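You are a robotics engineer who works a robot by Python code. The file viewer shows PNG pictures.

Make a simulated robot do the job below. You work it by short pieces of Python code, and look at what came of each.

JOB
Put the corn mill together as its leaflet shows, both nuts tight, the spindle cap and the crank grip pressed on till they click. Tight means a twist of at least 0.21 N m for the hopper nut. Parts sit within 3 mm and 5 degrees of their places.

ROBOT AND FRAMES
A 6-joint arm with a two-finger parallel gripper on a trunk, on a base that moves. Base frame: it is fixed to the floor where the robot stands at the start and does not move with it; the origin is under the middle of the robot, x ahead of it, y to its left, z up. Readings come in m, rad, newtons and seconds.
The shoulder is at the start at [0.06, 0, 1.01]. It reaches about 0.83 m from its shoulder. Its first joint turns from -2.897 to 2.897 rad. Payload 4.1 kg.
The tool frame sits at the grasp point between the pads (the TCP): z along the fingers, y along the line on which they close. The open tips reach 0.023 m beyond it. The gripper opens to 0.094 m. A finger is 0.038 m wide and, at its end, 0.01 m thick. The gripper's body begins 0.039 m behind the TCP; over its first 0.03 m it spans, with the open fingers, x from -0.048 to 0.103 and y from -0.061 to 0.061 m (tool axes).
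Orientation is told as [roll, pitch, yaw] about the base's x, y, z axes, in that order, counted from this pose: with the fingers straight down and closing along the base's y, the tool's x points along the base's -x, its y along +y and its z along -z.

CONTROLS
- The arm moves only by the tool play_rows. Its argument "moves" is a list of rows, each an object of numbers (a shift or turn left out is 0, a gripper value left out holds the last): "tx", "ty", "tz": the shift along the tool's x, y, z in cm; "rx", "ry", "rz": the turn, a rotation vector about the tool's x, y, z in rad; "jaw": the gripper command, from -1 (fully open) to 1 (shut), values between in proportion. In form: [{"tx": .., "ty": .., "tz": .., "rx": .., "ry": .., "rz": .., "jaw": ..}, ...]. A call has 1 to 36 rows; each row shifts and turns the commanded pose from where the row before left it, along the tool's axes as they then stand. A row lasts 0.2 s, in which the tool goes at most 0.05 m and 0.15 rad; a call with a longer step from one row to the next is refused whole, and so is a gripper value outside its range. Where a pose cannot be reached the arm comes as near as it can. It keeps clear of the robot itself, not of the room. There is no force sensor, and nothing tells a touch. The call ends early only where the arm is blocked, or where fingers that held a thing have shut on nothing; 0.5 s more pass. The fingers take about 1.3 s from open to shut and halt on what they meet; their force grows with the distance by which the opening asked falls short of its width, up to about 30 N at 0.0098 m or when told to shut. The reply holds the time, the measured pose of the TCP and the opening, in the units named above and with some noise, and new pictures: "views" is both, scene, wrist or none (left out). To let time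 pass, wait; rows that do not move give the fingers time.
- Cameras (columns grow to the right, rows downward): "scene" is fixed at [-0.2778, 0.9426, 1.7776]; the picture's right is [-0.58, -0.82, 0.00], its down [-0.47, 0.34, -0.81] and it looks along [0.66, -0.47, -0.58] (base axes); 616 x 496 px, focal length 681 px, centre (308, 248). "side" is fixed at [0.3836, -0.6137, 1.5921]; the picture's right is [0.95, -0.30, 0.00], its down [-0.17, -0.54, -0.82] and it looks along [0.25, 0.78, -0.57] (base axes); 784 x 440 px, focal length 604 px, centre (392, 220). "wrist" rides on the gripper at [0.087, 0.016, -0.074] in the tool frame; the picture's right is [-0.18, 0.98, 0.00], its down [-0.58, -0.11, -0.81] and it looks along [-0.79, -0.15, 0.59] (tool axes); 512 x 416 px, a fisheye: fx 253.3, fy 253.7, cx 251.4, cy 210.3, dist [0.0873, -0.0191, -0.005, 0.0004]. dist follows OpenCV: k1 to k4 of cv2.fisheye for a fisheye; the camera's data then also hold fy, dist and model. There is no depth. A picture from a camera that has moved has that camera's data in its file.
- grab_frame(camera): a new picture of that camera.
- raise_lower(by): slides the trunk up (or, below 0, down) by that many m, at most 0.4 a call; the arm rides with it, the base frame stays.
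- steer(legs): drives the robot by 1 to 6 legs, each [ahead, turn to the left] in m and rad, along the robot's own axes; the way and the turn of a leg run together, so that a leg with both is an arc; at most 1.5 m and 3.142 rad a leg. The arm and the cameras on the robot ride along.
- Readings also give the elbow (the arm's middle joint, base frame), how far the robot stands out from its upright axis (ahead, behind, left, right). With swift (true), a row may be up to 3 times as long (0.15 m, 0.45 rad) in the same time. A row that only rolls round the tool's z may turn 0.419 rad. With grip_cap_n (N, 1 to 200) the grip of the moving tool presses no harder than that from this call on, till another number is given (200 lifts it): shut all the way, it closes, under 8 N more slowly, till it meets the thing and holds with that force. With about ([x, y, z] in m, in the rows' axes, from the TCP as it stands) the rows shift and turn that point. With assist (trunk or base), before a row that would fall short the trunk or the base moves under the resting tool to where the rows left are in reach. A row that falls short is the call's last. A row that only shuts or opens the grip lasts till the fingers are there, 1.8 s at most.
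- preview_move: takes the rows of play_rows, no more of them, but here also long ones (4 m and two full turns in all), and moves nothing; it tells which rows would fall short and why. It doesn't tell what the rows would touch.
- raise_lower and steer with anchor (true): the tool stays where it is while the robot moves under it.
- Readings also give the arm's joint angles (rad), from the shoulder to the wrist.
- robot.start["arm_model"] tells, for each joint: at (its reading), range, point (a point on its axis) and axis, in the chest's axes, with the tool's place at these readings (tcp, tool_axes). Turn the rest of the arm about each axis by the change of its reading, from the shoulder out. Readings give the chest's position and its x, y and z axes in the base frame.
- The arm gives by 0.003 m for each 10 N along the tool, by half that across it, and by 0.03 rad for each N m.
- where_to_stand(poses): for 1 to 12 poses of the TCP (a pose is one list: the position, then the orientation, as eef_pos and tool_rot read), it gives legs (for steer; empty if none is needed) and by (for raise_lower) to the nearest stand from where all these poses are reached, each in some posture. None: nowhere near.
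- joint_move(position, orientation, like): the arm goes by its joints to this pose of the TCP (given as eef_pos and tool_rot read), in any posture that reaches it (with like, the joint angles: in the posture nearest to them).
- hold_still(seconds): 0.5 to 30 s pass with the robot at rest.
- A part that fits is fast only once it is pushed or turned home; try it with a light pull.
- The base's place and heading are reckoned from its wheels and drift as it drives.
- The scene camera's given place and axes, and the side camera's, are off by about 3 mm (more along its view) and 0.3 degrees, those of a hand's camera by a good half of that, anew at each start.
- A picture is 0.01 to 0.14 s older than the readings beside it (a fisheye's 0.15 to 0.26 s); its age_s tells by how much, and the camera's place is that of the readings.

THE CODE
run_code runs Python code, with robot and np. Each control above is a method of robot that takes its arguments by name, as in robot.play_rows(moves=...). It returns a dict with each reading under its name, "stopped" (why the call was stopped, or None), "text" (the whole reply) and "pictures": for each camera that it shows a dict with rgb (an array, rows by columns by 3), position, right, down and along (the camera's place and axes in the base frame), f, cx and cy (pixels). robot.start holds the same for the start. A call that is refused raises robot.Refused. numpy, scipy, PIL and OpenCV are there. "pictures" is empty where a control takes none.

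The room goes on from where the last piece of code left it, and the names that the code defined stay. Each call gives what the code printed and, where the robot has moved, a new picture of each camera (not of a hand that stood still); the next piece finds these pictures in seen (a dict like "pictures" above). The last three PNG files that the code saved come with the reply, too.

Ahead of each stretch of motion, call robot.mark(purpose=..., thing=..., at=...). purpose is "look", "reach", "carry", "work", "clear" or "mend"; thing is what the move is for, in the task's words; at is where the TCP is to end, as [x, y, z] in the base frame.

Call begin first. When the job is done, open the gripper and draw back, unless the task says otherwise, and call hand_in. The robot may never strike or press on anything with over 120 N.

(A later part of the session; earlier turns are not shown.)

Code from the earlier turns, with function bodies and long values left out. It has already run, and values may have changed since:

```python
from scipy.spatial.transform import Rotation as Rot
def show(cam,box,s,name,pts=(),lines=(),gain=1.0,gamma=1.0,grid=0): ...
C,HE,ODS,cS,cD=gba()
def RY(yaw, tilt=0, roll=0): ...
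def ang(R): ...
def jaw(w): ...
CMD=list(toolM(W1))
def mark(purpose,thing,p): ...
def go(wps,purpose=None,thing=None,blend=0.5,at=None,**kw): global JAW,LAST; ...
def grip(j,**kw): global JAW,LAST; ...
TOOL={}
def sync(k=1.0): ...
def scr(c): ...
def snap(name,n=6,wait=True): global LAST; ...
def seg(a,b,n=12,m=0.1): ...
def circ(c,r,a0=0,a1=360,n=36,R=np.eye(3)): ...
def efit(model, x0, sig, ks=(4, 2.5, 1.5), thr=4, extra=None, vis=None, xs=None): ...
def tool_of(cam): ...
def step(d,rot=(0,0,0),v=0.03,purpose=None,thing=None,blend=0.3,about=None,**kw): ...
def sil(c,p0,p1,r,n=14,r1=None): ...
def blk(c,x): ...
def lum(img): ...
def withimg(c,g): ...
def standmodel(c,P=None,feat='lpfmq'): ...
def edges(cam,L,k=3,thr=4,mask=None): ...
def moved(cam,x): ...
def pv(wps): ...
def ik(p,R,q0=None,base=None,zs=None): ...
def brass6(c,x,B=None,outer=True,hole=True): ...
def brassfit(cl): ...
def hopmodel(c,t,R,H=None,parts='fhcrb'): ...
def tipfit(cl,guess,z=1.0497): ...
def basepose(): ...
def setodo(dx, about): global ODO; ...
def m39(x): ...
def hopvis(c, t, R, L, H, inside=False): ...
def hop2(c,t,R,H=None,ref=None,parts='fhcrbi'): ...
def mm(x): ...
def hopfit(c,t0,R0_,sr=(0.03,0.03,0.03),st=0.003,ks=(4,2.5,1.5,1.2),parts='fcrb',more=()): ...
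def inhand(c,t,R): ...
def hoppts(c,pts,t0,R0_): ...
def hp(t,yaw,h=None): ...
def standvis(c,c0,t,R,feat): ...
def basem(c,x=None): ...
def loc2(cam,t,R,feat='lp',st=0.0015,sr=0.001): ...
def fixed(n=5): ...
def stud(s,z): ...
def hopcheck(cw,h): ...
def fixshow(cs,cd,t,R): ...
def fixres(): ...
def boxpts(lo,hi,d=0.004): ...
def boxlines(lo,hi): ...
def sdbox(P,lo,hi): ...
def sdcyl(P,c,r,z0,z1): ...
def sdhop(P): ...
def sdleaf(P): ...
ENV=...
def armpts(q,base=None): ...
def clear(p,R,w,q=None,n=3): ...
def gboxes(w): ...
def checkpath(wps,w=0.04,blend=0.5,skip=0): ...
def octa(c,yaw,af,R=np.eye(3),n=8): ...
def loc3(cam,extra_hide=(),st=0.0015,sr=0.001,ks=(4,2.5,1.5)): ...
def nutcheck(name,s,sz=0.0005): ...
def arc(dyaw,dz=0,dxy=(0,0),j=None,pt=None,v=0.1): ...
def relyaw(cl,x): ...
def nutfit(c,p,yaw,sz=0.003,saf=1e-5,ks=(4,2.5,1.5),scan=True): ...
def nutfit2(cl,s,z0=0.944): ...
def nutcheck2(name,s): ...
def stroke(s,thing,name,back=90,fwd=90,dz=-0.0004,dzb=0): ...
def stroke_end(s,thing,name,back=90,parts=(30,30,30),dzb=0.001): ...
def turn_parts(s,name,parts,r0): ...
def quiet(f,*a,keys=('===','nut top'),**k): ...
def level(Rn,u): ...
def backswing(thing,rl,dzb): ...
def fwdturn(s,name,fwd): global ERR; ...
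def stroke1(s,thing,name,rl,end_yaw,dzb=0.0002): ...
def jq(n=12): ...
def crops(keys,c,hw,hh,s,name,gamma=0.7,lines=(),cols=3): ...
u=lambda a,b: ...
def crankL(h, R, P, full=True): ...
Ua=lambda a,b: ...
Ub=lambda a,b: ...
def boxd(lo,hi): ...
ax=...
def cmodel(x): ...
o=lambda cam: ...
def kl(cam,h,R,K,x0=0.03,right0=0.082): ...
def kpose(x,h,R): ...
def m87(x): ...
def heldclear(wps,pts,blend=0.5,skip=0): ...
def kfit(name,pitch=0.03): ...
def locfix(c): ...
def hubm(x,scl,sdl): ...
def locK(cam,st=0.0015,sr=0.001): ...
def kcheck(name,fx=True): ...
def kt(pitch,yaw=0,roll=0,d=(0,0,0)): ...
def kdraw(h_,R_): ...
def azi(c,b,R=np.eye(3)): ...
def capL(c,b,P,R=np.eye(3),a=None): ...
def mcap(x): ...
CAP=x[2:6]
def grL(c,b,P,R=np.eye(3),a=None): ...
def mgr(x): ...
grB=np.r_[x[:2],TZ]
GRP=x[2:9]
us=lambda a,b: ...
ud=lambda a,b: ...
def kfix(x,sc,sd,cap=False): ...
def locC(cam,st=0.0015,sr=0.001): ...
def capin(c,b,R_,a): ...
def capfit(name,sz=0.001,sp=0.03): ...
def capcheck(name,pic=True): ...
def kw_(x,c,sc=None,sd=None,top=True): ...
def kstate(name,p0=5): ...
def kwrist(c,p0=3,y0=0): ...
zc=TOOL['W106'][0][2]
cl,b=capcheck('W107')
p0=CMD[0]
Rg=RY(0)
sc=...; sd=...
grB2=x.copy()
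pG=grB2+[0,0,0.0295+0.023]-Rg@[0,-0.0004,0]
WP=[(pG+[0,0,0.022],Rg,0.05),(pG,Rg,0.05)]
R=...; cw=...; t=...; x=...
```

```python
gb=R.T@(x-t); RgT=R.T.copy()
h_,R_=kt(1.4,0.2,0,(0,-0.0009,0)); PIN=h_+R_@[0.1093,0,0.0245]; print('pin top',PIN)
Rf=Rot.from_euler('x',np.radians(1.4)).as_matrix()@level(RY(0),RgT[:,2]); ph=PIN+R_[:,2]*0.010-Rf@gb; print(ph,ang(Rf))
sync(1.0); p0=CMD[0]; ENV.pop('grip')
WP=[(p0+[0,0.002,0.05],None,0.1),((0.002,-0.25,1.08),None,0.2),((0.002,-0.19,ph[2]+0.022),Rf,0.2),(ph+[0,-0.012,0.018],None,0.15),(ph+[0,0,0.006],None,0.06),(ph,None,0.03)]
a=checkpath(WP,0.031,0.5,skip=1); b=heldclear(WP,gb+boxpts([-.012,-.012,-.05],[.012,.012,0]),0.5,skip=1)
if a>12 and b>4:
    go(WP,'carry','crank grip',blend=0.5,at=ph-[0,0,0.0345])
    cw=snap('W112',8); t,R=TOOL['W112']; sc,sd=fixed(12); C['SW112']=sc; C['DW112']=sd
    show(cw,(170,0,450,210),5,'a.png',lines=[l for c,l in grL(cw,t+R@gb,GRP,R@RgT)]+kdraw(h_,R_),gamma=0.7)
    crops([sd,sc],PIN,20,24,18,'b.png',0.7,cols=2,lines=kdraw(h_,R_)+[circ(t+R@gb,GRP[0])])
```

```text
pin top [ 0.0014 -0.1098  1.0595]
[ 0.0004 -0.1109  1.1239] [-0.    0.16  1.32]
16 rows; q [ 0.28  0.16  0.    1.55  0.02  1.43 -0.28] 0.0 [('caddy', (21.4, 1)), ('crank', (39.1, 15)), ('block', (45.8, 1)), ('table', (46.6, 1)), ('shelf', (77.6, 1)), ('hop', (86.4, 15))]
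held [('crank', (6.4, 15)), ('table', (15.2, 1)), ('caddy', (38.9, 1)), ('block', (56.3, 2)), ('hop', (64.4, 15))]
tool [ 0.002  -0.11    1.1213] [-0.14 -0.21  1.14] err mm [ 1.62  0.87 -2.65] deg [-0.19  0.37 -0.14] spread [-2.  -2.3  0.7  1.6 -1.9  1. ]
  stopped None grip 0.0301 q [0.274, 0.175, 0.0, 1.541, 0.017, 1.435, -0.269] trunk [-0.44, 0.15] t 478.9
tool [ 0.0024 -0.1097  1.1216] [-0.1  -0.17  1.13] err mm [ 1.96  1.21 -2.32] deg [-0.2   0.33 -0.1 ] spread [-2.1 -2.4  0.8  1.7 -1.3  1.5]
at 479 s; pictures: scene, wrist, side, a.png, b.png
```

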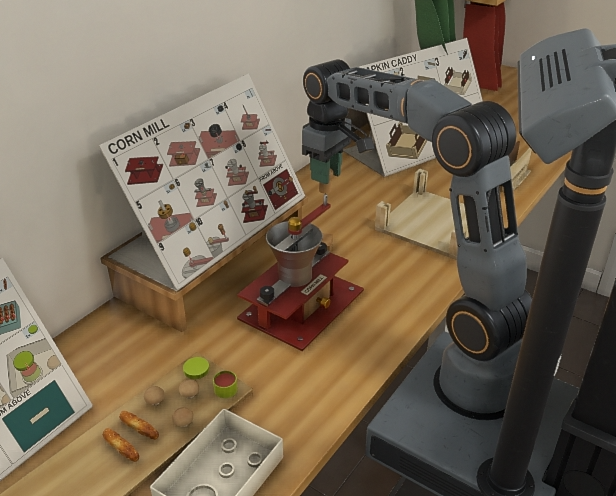

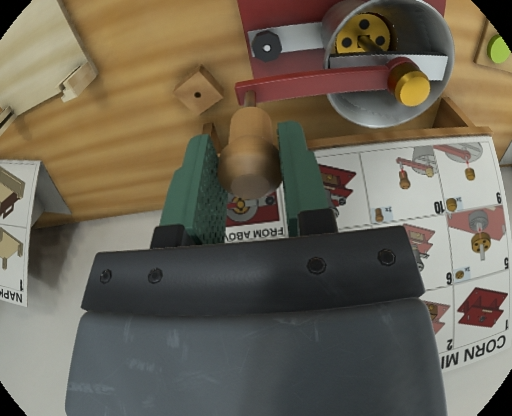

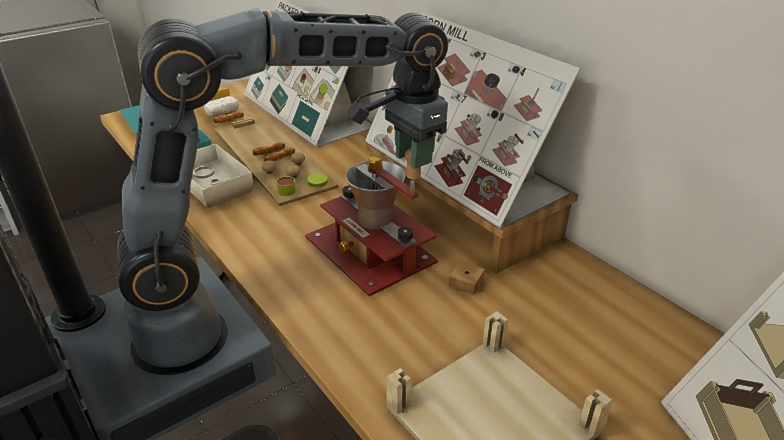

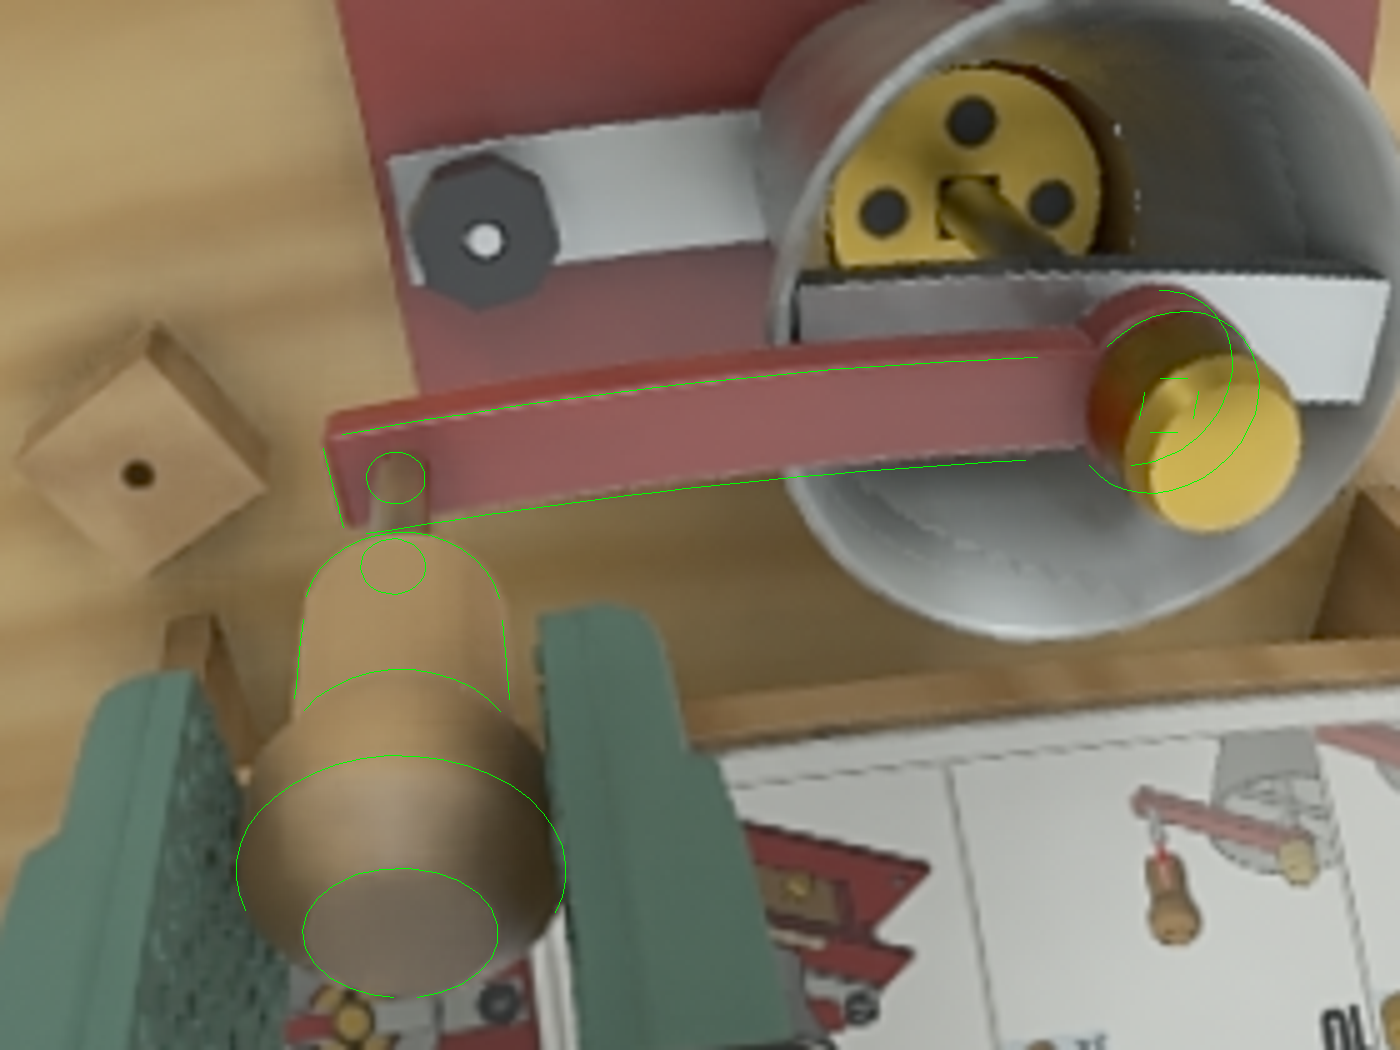

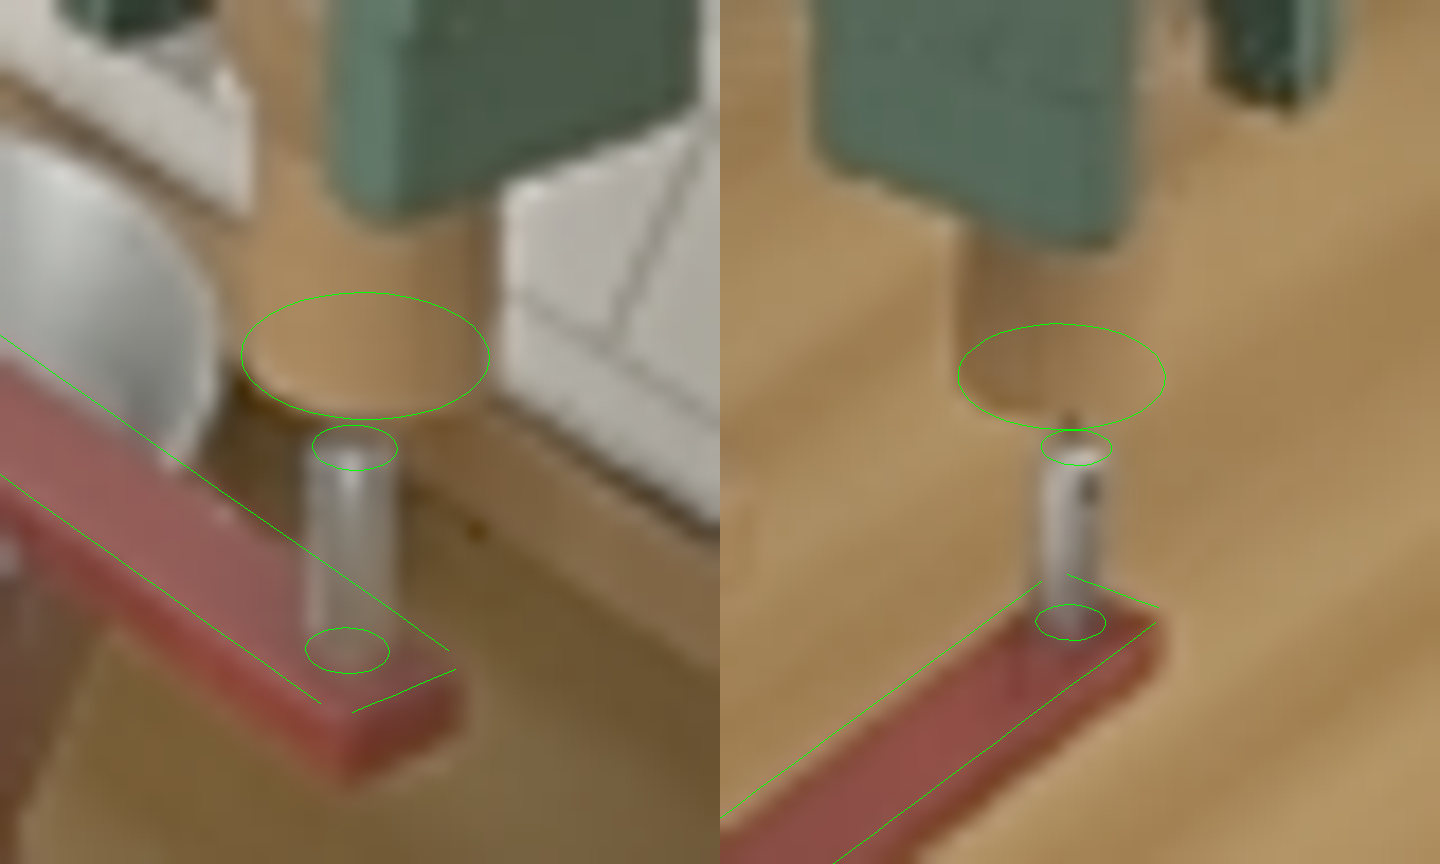

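```python
def lateral(c,p0,p1,r,n=8,sr=0.0004,thr=2):
    d=c.t-p0; e=np.array([-d[1],d[0],0]); e/=np.linalg.norm(e)
    s=efit(lambda s:sil(c,p0+e*s[0],p1+e*s[0],s[1],n),[0,r],[.003,sr],ks=(2,1.5,1.2),thr=thr); return e,s,efit.info['n'],efit.info['sd'][0]
def gripoff(name,hk,Rk_,lo=0.008,hi=0.019):
    t,R=TOOL[name]; b=t+R@gb; u=(R@RgT)[:,2]; T=lambda z:hk+Rk_@np.array([0.1093,0,z]); A=[];y=[]
    for c,nm,w,(g0,g1),(q0,q1) in ((C['D'+name],'side',1,(0.002,0.007),(lo,hi)),(C['S'+name],'scene',0.5,(0.002,0.012),(lo,hi)),(C[name],'wrist',2,(0.002,0.016),(0.002,0.008))):
        e,sg,n1,s1=lateral(c,b+u*g0,b+u*g1,GRP[0]); e,sp,n2,s2=lateral(c,T(q0),T(q1),0.0039)
        v=(b-T(0.0245))@e+sg[0]-sp[0]; print('  ',nm,e.round(2),'grip',(sg*1000).round(2),n1,'pin',(sp*1000).round(2),n2,'rel',round(v*1000,2)); A.append(e[:2]*w); y.append(v*w)
    d=np.linalg.lstsq(np.array(A),np.array(y),rcond=None)[0]; print('  grip-pin',(d*1000).round(2),'model',((b-T(0.0245))*1000).round(2),'res',((np.array(A)@d-y)*1000).round(2)); return d
d=gripoff('W112',h_,R_); kstate('W112',1.4)
c2=loc3(cw,[(np.r_[0.001,y,1.035],0.013) for y in np.arange(-0.12,0.01,0.01)]+[(ax(1.045),0.018)])
def kw2(x,c):
    h_,R_=kt(np.degrees(x[0]),np.degrees(x[1]),np.degrees(x[2]),x[3:6]); T=lambda *p:h_+R_@np.array(p); w=0.0078; a=azi(c,h_,R_)
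    return [(c,circ(T(0,0,-0.008),0.0142,-125,-45,14,R_)),(c,seg(T(0.018,-w,-0.008),T(0.114,-w,-0.008),26,0)),(c,seg(T(0.018,w,0),T(0.085,w,0),20,0)),(c,seg(T(0.118,-w,-0.006),T(0.118,-w,0),3,0.2)),(c,circ(T(0,0,CAP[3]),CAP[2],0,345,24,R_))]
x=efit(lambda x:kw2(x,c2),[np.radians(1.4),0,0,0,-0.0009,0.0],[.02,.05,.005,.002,.002,.001],ks=(3,2,1.5)); print('crank (wrist)',np.degrees(x[:3]).round(2),(x[3:]*1000).round(2),efit.info['n'],round(efit.info['rms'],2))
hk,Rk_=kt(*np.degrees(x[:3]),x[3:6]); t,R=tool_of(c2); print('wrist only: grip-pin',(t+R@gb-(hk+Rk_@[0.1093,0,0.0245]))*1000)
```

```text
side [ 0.78 -0.63  0.  ] grip [-0.69 13.1 ] 16 pin [-0.18  4.08] 16 rel 0.27
   scene [-0.83 -0.55  0.  ] grip [-1.62 10.78] 16 pin [-3.68  3.83] 8 rel 0.26
   wrist [-0.17 -0.99  0.  ] grip [-0.4  12.16] 16 pin [-0.29  3.46] 16 rel -1.16
  grip-pin [0.75 0.95] model [1.64 0.77 7.67] res [-0.29 -0.7   0.19]
  crank pitch,yaw,roll [ 1.83  0.81 -0.36] pivot shift [-0.69 -0.78  0.28] 90 0.29
loc [ 0.39 -0.1  -0.97 -0.22 -1.11  1.1 ] n 79 rms 0.26 [0.24 0.28 0.22]
crank (wrist) [ 1.42  0.81 -0.07] [-0.27 -0.46 -1.38] 85 0.27
wrist only: grip-pin [1.3067 0.2924 8.2242]
at 479 s; pictures: none, as the robot has not moved
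```

```python
HID=lambda:[(np.r_[0.001,y,1.035],0.014) for y in np.arange(-0.12,0.01,0.01)]+[(ax(1.045),0.018)]
XK=x.copy()
def grin(name):
    c=C[name]; t,R=TOOL[name]; a=azi(c,t+R@gb,R@RgT); pc=gb-[0,0,0.04]
    def pose(x): A=Rot.from_rotvec([x[3],x[4],0]).as_matrix(); return pc+x[:3]+A@(gb-pc),A@RgT
    x=efit(lambda x:grL(c,t+R@pose(x)[0],GRP,R@pose(x)[1],a),np.zeros(5),[.0005,.0003,.002,.05,.05],ks=(3,2,1.5),thr=2); print('  grip in hand',(x[:3]*1000).round(2),np.degrees(x[3:]).round(2),efit.info['n'],round(efit.info['rms'],2)); return pose(x)
def gcheck(name,pic=True):
    global XK
    cw=snap(name,6); sc,sd=fixed(8); C['S'+name]=sc; C['D'+name]=sd; c2=loc3(cw,HID()); t,R=tool_of(c2); bT,_=grin(name)
    x=efit(lambda x:kw2(x,c2),XK,[.05,.05,.005,.002,.002,.001],ks=(4,2.5,1.5,1.5)); XK=x; print('  crank (wrist)',np.degrees(x[:3]).round(2),(x[3:]*1000).round(2),efit.info['n'],round(efit.info['rms'],2))
    hk,Rk_=kt(*np.degrees(x[:3]),x[3:6]); xf=kstate(name,np.degrees(x[0])); hf,Rf_=kt(*np.degrees(xf[:3]),xf[3:6]); t0,R0_=TOOL[name]
    print('  grip bottom - pin base: wrist',((t+R@bT-(hk+Rk_@[0.1093,0,0]))*1000).round(2),'fixed',((t0+R0_@bT-(hf+Rf_@[0.1093,0,0]))*1000).round(2),'z lag',round((t0[2]-CMD[0][2])*1000,2))
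    if pic: show(cw,(170,10,470,210),5,'a.png',gamma=0.7); crops([sd,sc],np.r_[0,-0.055,1.04],38,32,11,'b.png',0.7,cols=2)
    return c2
sync(1.0)
step([-0.001,-0.0006,-0.006],v=0.012)
gcheck('W113',False); d=gripoff('W113',h_,R_,0.006,0.014)
```

```text
tool [ 0.0014 -0.1118  1.1173] [-0.14 -0.19  1.11] err mm [ 0.01 -1.53  1.71] deg [-0.02  0.02 -0.03] spread [ 0.1  0.4 -0.3  2.5  0.1  0.5]
  stopped None grip 0.0301 q [0.276, 0.176, 0.0, 1.552, 0.017, 1.422, -0.272] trunk [-0.44, 0.15] t 480.5
tool [ 0.0014 -0.1117  1.1173] [-0.14 -0.19  1.11] err mm [ 0.03 -1.46  1.77] deg [-0.02  0.02 -0.03] spread [ 0.1  0.4 -0.4  2.5  0.   0.4]
loc [ 0.93  0.52 -1.31 -0.31 -1.17  1.15] n 79 rms 0.27 [0.24 0.28 0.22]
  grip in hand [-0.18  0.13 -0.02] [-0.16  0.24] 74 0.34
  crank (wrist) [ 1.13  0.64 -0.14] [-0.32 -0.54 -1.34] 85 0.27
  crank pitch,yaw,roll [ 1.83  0.81 -0.34] pivot shift [-0.67 -0.78  0.24] 90 0.3
  grip bottom - pin base: wrist [ 1.26 -1.48 27.59] fixed [ 0.19 -1.76 28.48] z lag 1.77
   side [ 0.78 -0.63  0.  ] grip [-1.   13.16] 16 pin [-0.14  4.15] 16 rel 0.47
   scene [-0.83 -0.55  0.  ] grip [-0.66 11.59] 11 pin [3.67 3.83] 8 rel -4.16
   wrist [-0.14 -0.99  0.  ] grip [-0.37 12.13] 16 pin [-0.22  4.19] 16 rel 1.04
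  grip-pin [ 0.95 -0.92] model [ 0.66 -1.3   3.44] res [ 0.84  1.94 -0.54]
at 481 s; pictures: scene, wrist, side
```

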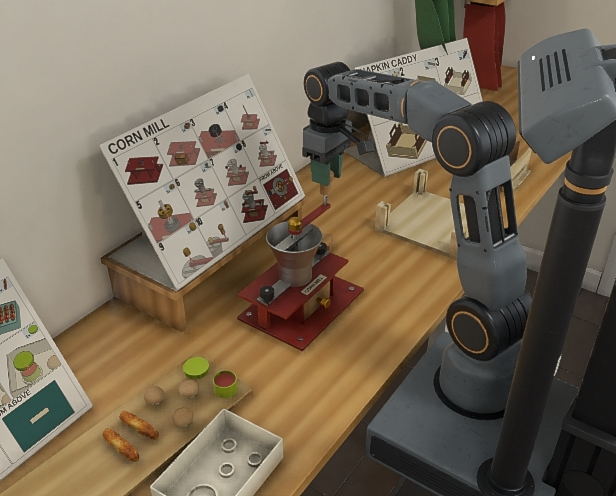

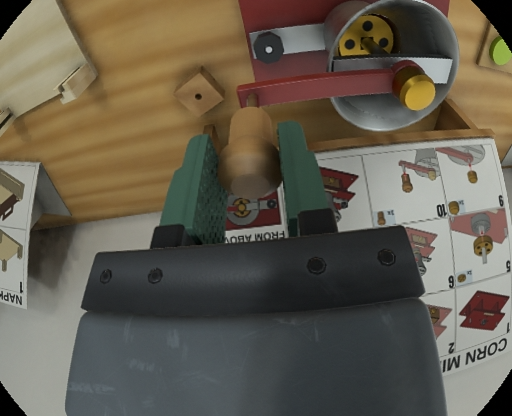

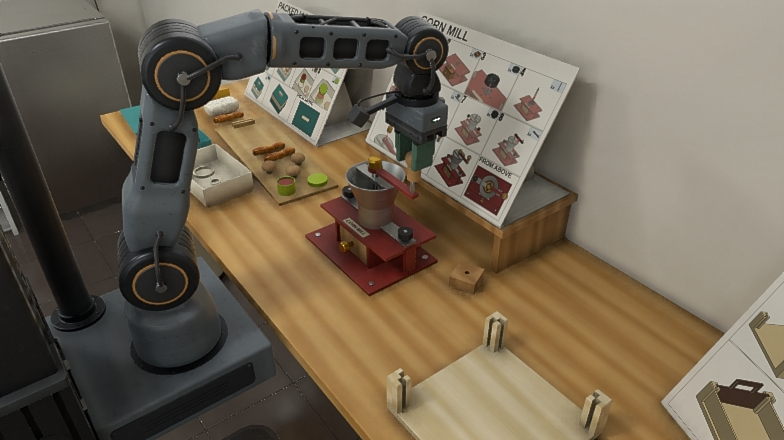

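```python
p0=CMD[0]
go([(p0+[-0.0002,0.0007,-0.0015],None,0.006),(p0+[-0.0002,0.0008,-0.0075],None,0.008)],blend=0.3)
gcheck('W114');
```

```text
tool [ 0.0018 -0.1106  1.1105] [-0.17 -0.23  1.1 ] err mm [ 0.58 -1.16  2.46] deg [-0.03  0.05 -0.06] spread [-2.6  0.3 -0.5  0.4 -0.5 -0.7]
  stopped None grip 0.0301 q [0.274, 0.175, 0.0, 1.576, 0.017, 1.401, -0.269] trunk [-0.44, 0.15] t 482.5
tool [ 0.0018 -0.1106  1.1105] [-0.17 -0.23  1.1 ] err mm [ 0.58 -1.16  2.46] deg [-0.03  0.06 -0.07] spread [-2.6  0.3 -0.5  0.4 -0.5 -0.7]
loc [ 0.07  0.87 -1.51 -0.25 -1.12  1.2 ] n 80 rms 0.25 [0.23 0.27 0.21]
  grip in hand [-0.24  0.05 -0.02] [-0.14  0.35] 77 0.36
  crank (wrist) [ 1.25  0.94 -0.15] [-0.05 -0.39 -1.46] 84 0.25
  crank pitch,yaw,roll [ 1.98  1.42 -0.31] pivot shift [-0.79 -0.64  0.42] 92 0.32
  grip bottom - pin base: wrist [-0.11 -0.26 20.92] fixed [-0.5  -0.9  21.79] z lag 2.46
at 483 s; pictures: scene, wrist, side, a.png, b.png
```

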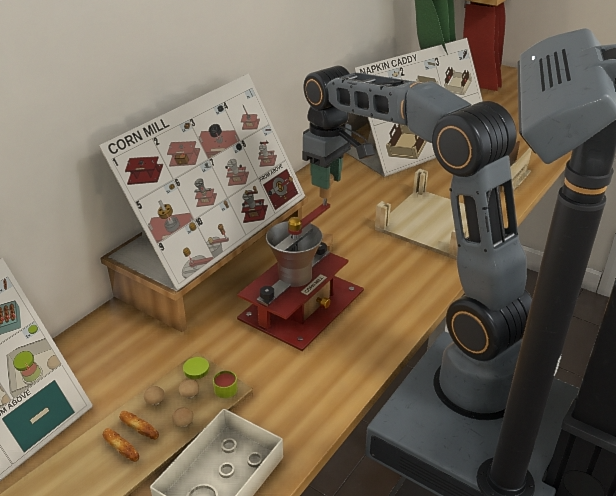

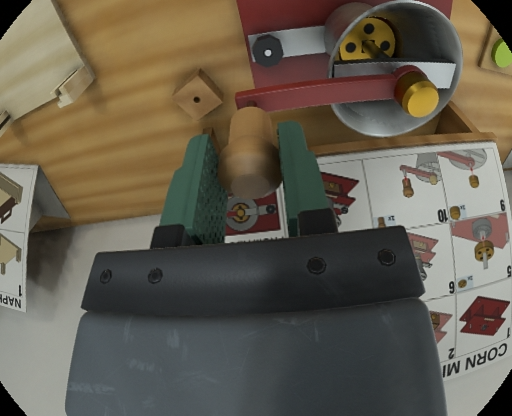

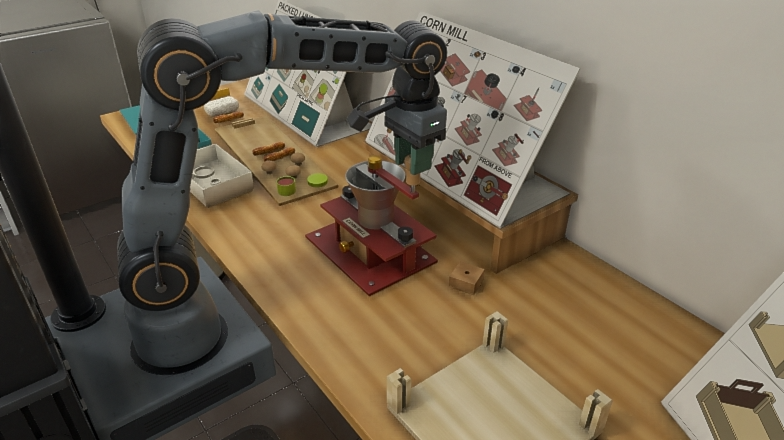

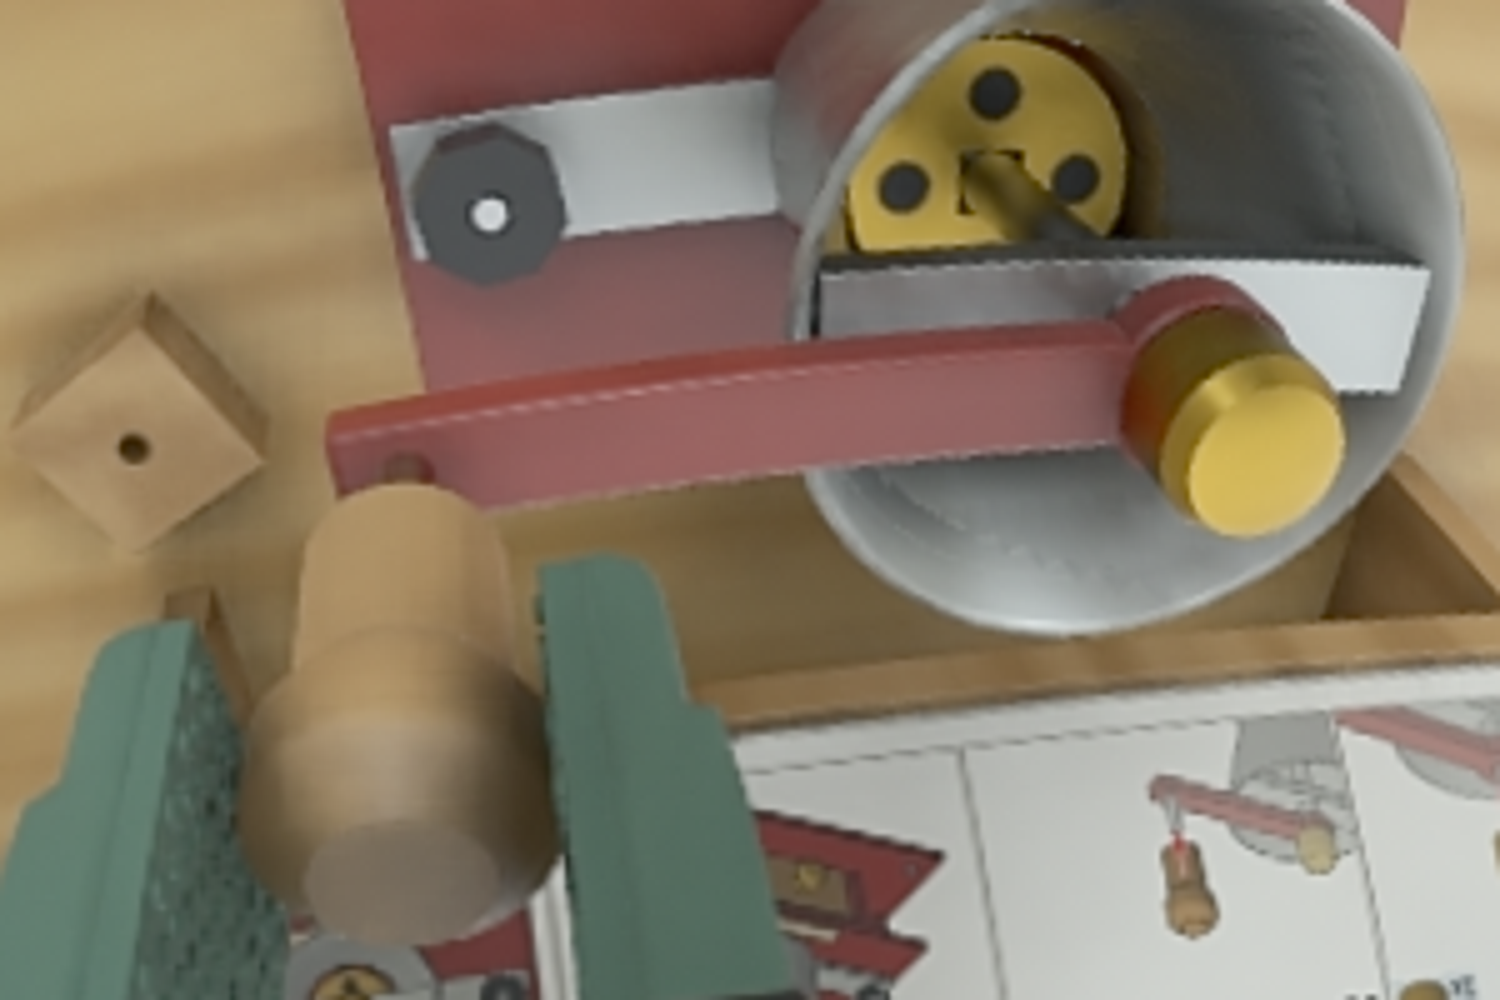

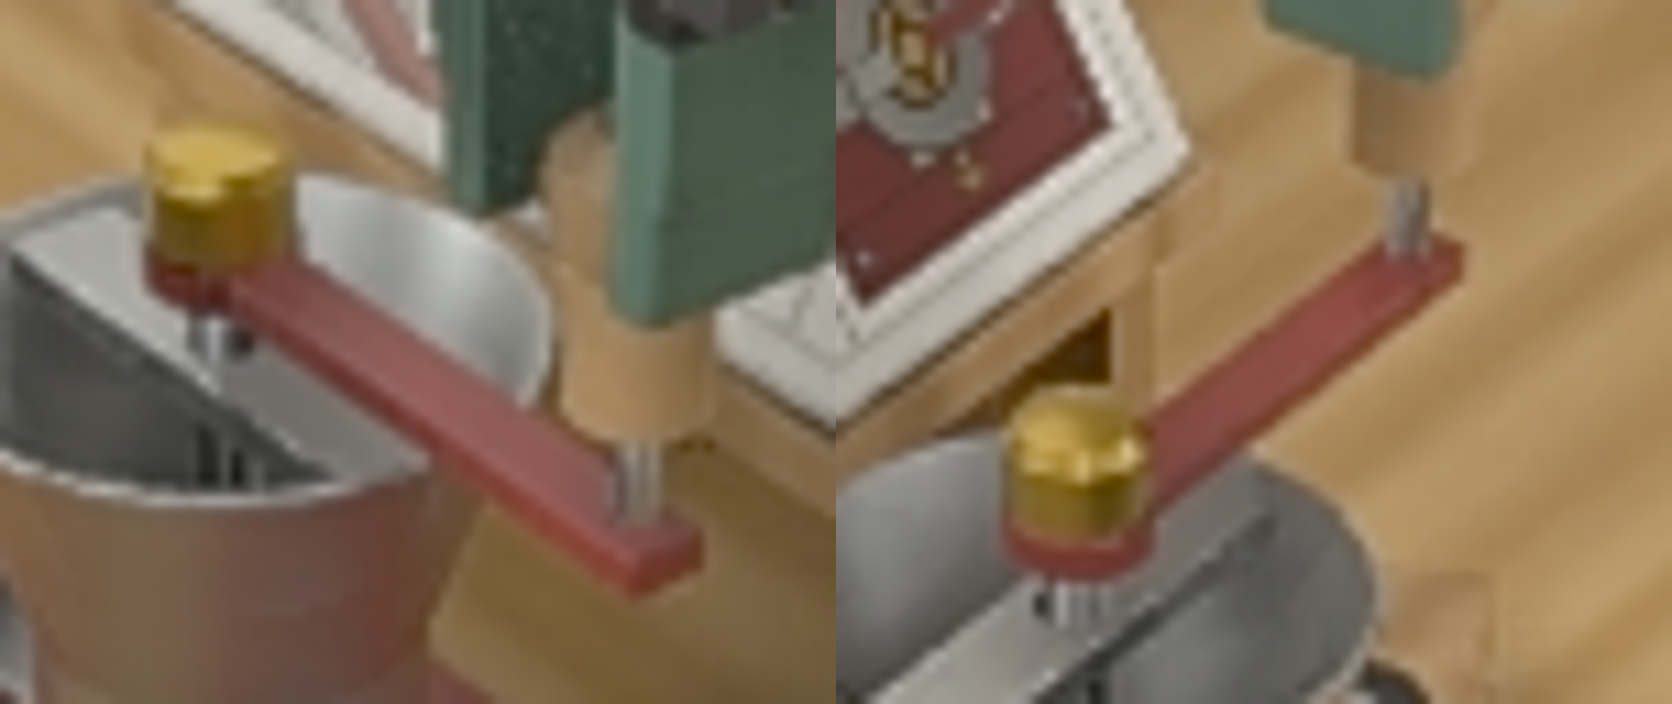

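```python
step([-0.0004,0.0003,-0.004],v=0.01)
gcheck('W115',False)
if TOOL['W115'][0][2]-CMD[0][2]<0.0036 and np.degrees(XK[0])<1.9:
    step([-0.0008,0.0003,-0.012],v=0.014); gcheck('W116')
```

```text
tool [ 0.0016 -0.1109  1.1058] [-0.12 -0.19  1.12] err mm [ 0.78 -1.71  1.69] deg [-0.01  0.01 -0.02] spread [-2.6  0.4 -1.   0.8  1.   0.1]
  stopped None grip 0.0301 q [0.272, 0.175, 0.0, 1.588, 0.017, 1.386, -0.269] trunk [-0.44, 0.15] t 484.0
tool [ 0.0015 -0.1108  1.1059] [-0.12 -0.22  1.13] err mm [ 0.7  -1.68  1.83] deg [ 0.    0.05 -0.01] spread [-2.5  0.4 -1.1  0.4  1.  -0.1]
loc [ 0.23  1.17 -1.65 -0.29 -1.04  1.22] n 82 rms 0.25 [0.22 0.27 0.2 ]
  grip in hand [-0.44 -0.02  0.25] [-0.09  0.41] 76 0.33
  crank (wrist) [ 1.26  1.07 -0.24] [-0.07 -0.4  -1.48] 86 0.27
  crank pitch,yaw,roll [ 2.    1.44 -0.36] pivot shift [-0.81 -0.59  0.38] 91 0.31
  grip bottom - pin base: wrist [-0.31 -0.25 15.93] fixed [-0.64 -1.24 16.96] z lag 1.83
tool [ 0.0001 -0.1103  1.0939] [-0.11 -0.16  1.12] err mm [ 0.13 -1.41  1.8 ] deg [-0.01 -0.01 -0.01] spread [-0.4  0.8  0.9  2.   0.4  1.4]
  stopped None grip 0.0301 q [0.274, 0.176, 0.0, 1.62, 0.019, 1.354, -0.272] trunk [-0.44, 0.15] t 485.8
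tool [ 0.0001 -0.1103  1.094 ] [-0.12 -0.16  1.12] err mm [ 0.1  -1.44  1.88] deg [-0.01 -0.02 -0.02] spread [-0.5  0.8  0.9  2.   0.2  1.3]
loc [ 0.47  0.41 -0.74 -0.26 -1.1   1.16] n 84 rms 0.27 [0.22 0.26 0.2 ]
  grip in hand [-0.22  0.08  0.06] [-0.09  0.32] 77 0.34
  crank (wrist) [ 0.98  0.35 -0.29] [-0.32 -0.51 -1.33] 80 0.31
  crank pitch,yaw,roll [ 1.99  0.79 -0.36] pivot shift [-0.73 -1.1   0.24] 91 0.3
  grip bottom - pin base: wrist [-0.   -0.28  4.43] fixed [-1.02 -0.08  5.33] z lag 1.88
at 486 s; pictures: scene, wrist, side, a.png, b.png
```

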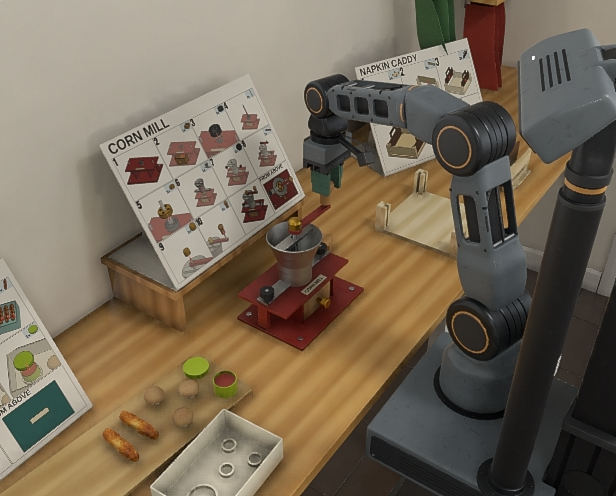

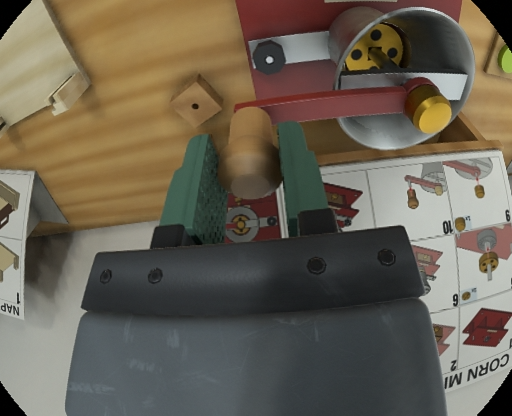

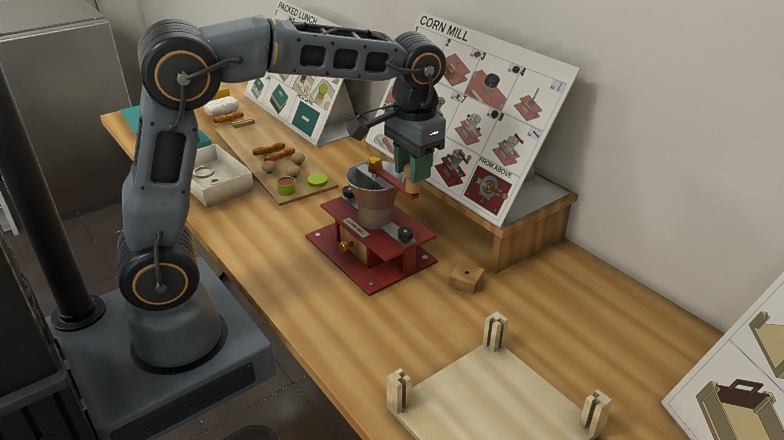

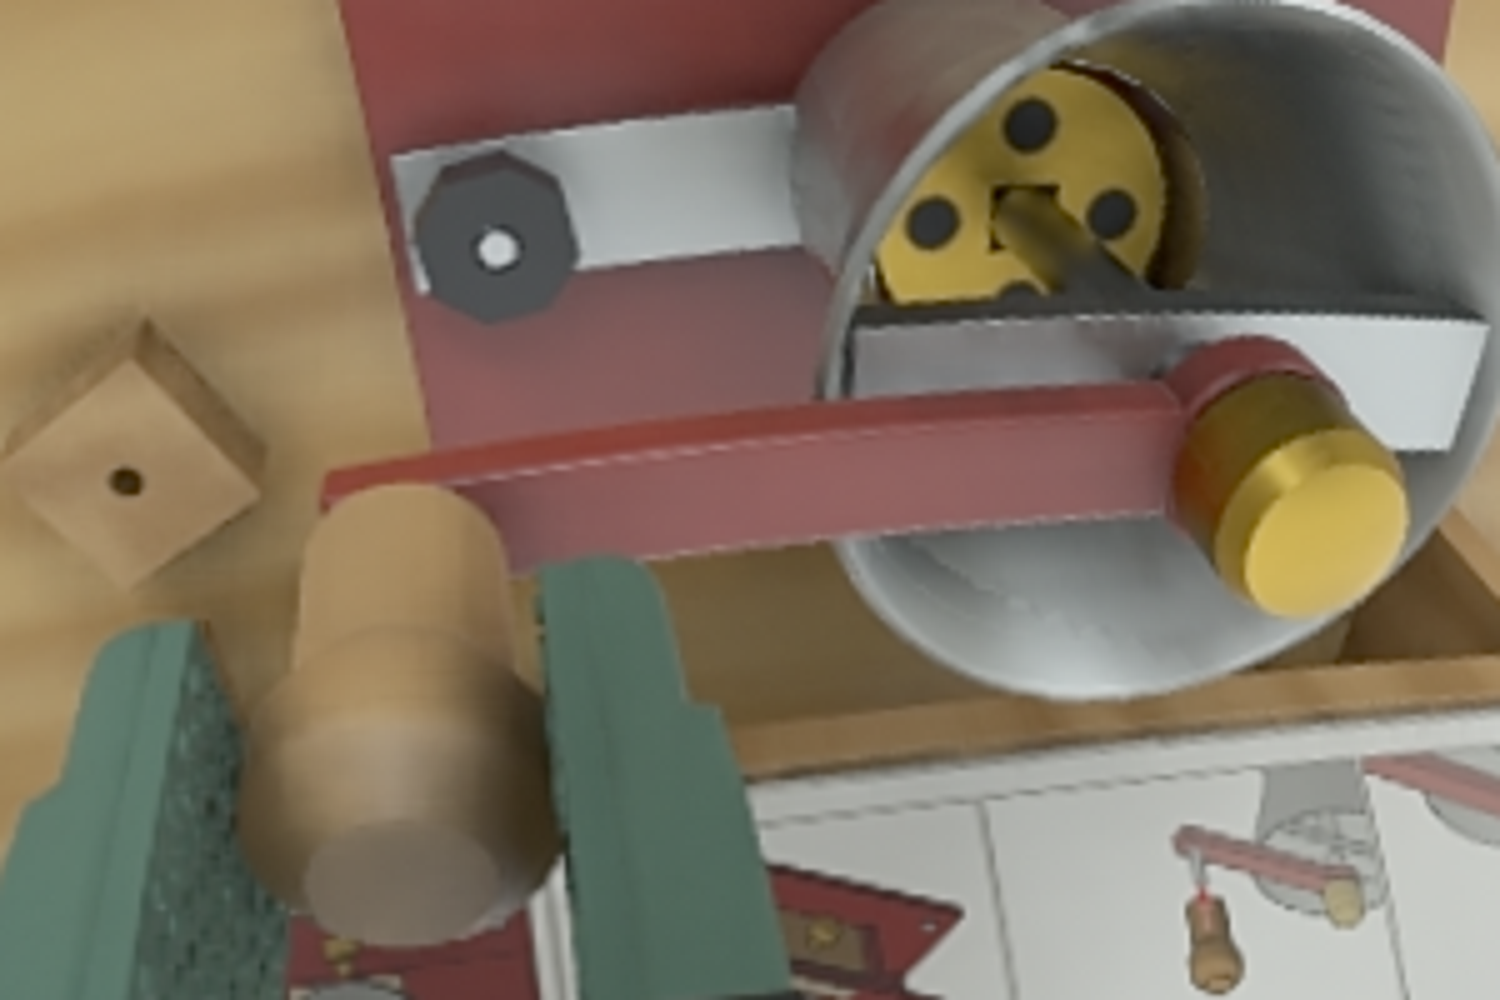

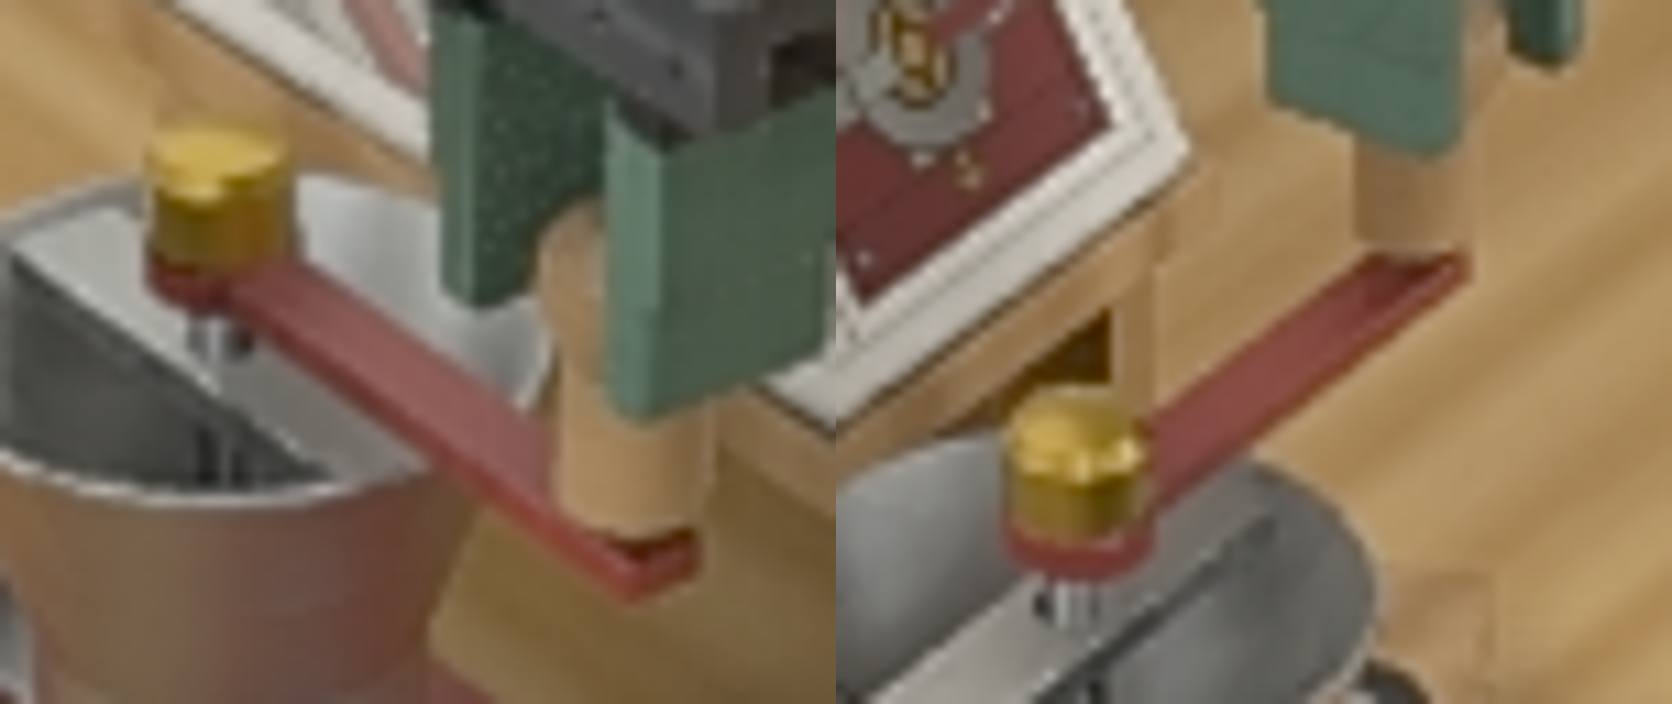

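```python
step([-0.0002,0.0001,-0.005],v=0.006,purpose='work',thing='crank grip'); gcheck('W117');
```

```text
tool [-0.0008 -0.1102  1.0889] [-0.12 -0.08  1.12] err mm [-0.6  -1.48  1.79] deg [-0.   -0.09 -0.01] spread [-0.6  0.2 -0.8  2.6  0.5  1.2]
  stopped None grip 0.0301 q [0.274, 0.176, 0.0, 1.635, 0.019, 1.337, -0.272] trunk [-0.44, 0.15] t 487.7
tool [-0.0009 -0.1102  1.0888] [-0.12 -0.08  1.12] err mm [-0.67 -1.47  1.76] deg [-0.   -0.09 -0.02] spread [-0.7  0.2 -0.8  2.7  0.4  1.1]
loc [ 1.    0.43 -1.01 -0.31 -0.8   1.24] n 86 rms 0.26 [0.21 0.26 0.19]
  grip in hand [-0.26  0.07  0.06] [-0.17  0.29] 75 0.33
  crank (wrist) [ 2.84  0.85 -0.46] [ 0.01  0.7  -1.78] 77 0.29
  crank pitch,yaw,roll [ 2.49  0.32 -0.32] pivot shift [-0.56 -0.97  0.15] 82 0.29
  grip bottom - pin base: wrist [-1.62 -1.22  2.83] fixed [-1.18 -0.05  1.19] z lag 1.76
at 488 s; pictures: scene, wrist, side, a.png, b.png
```

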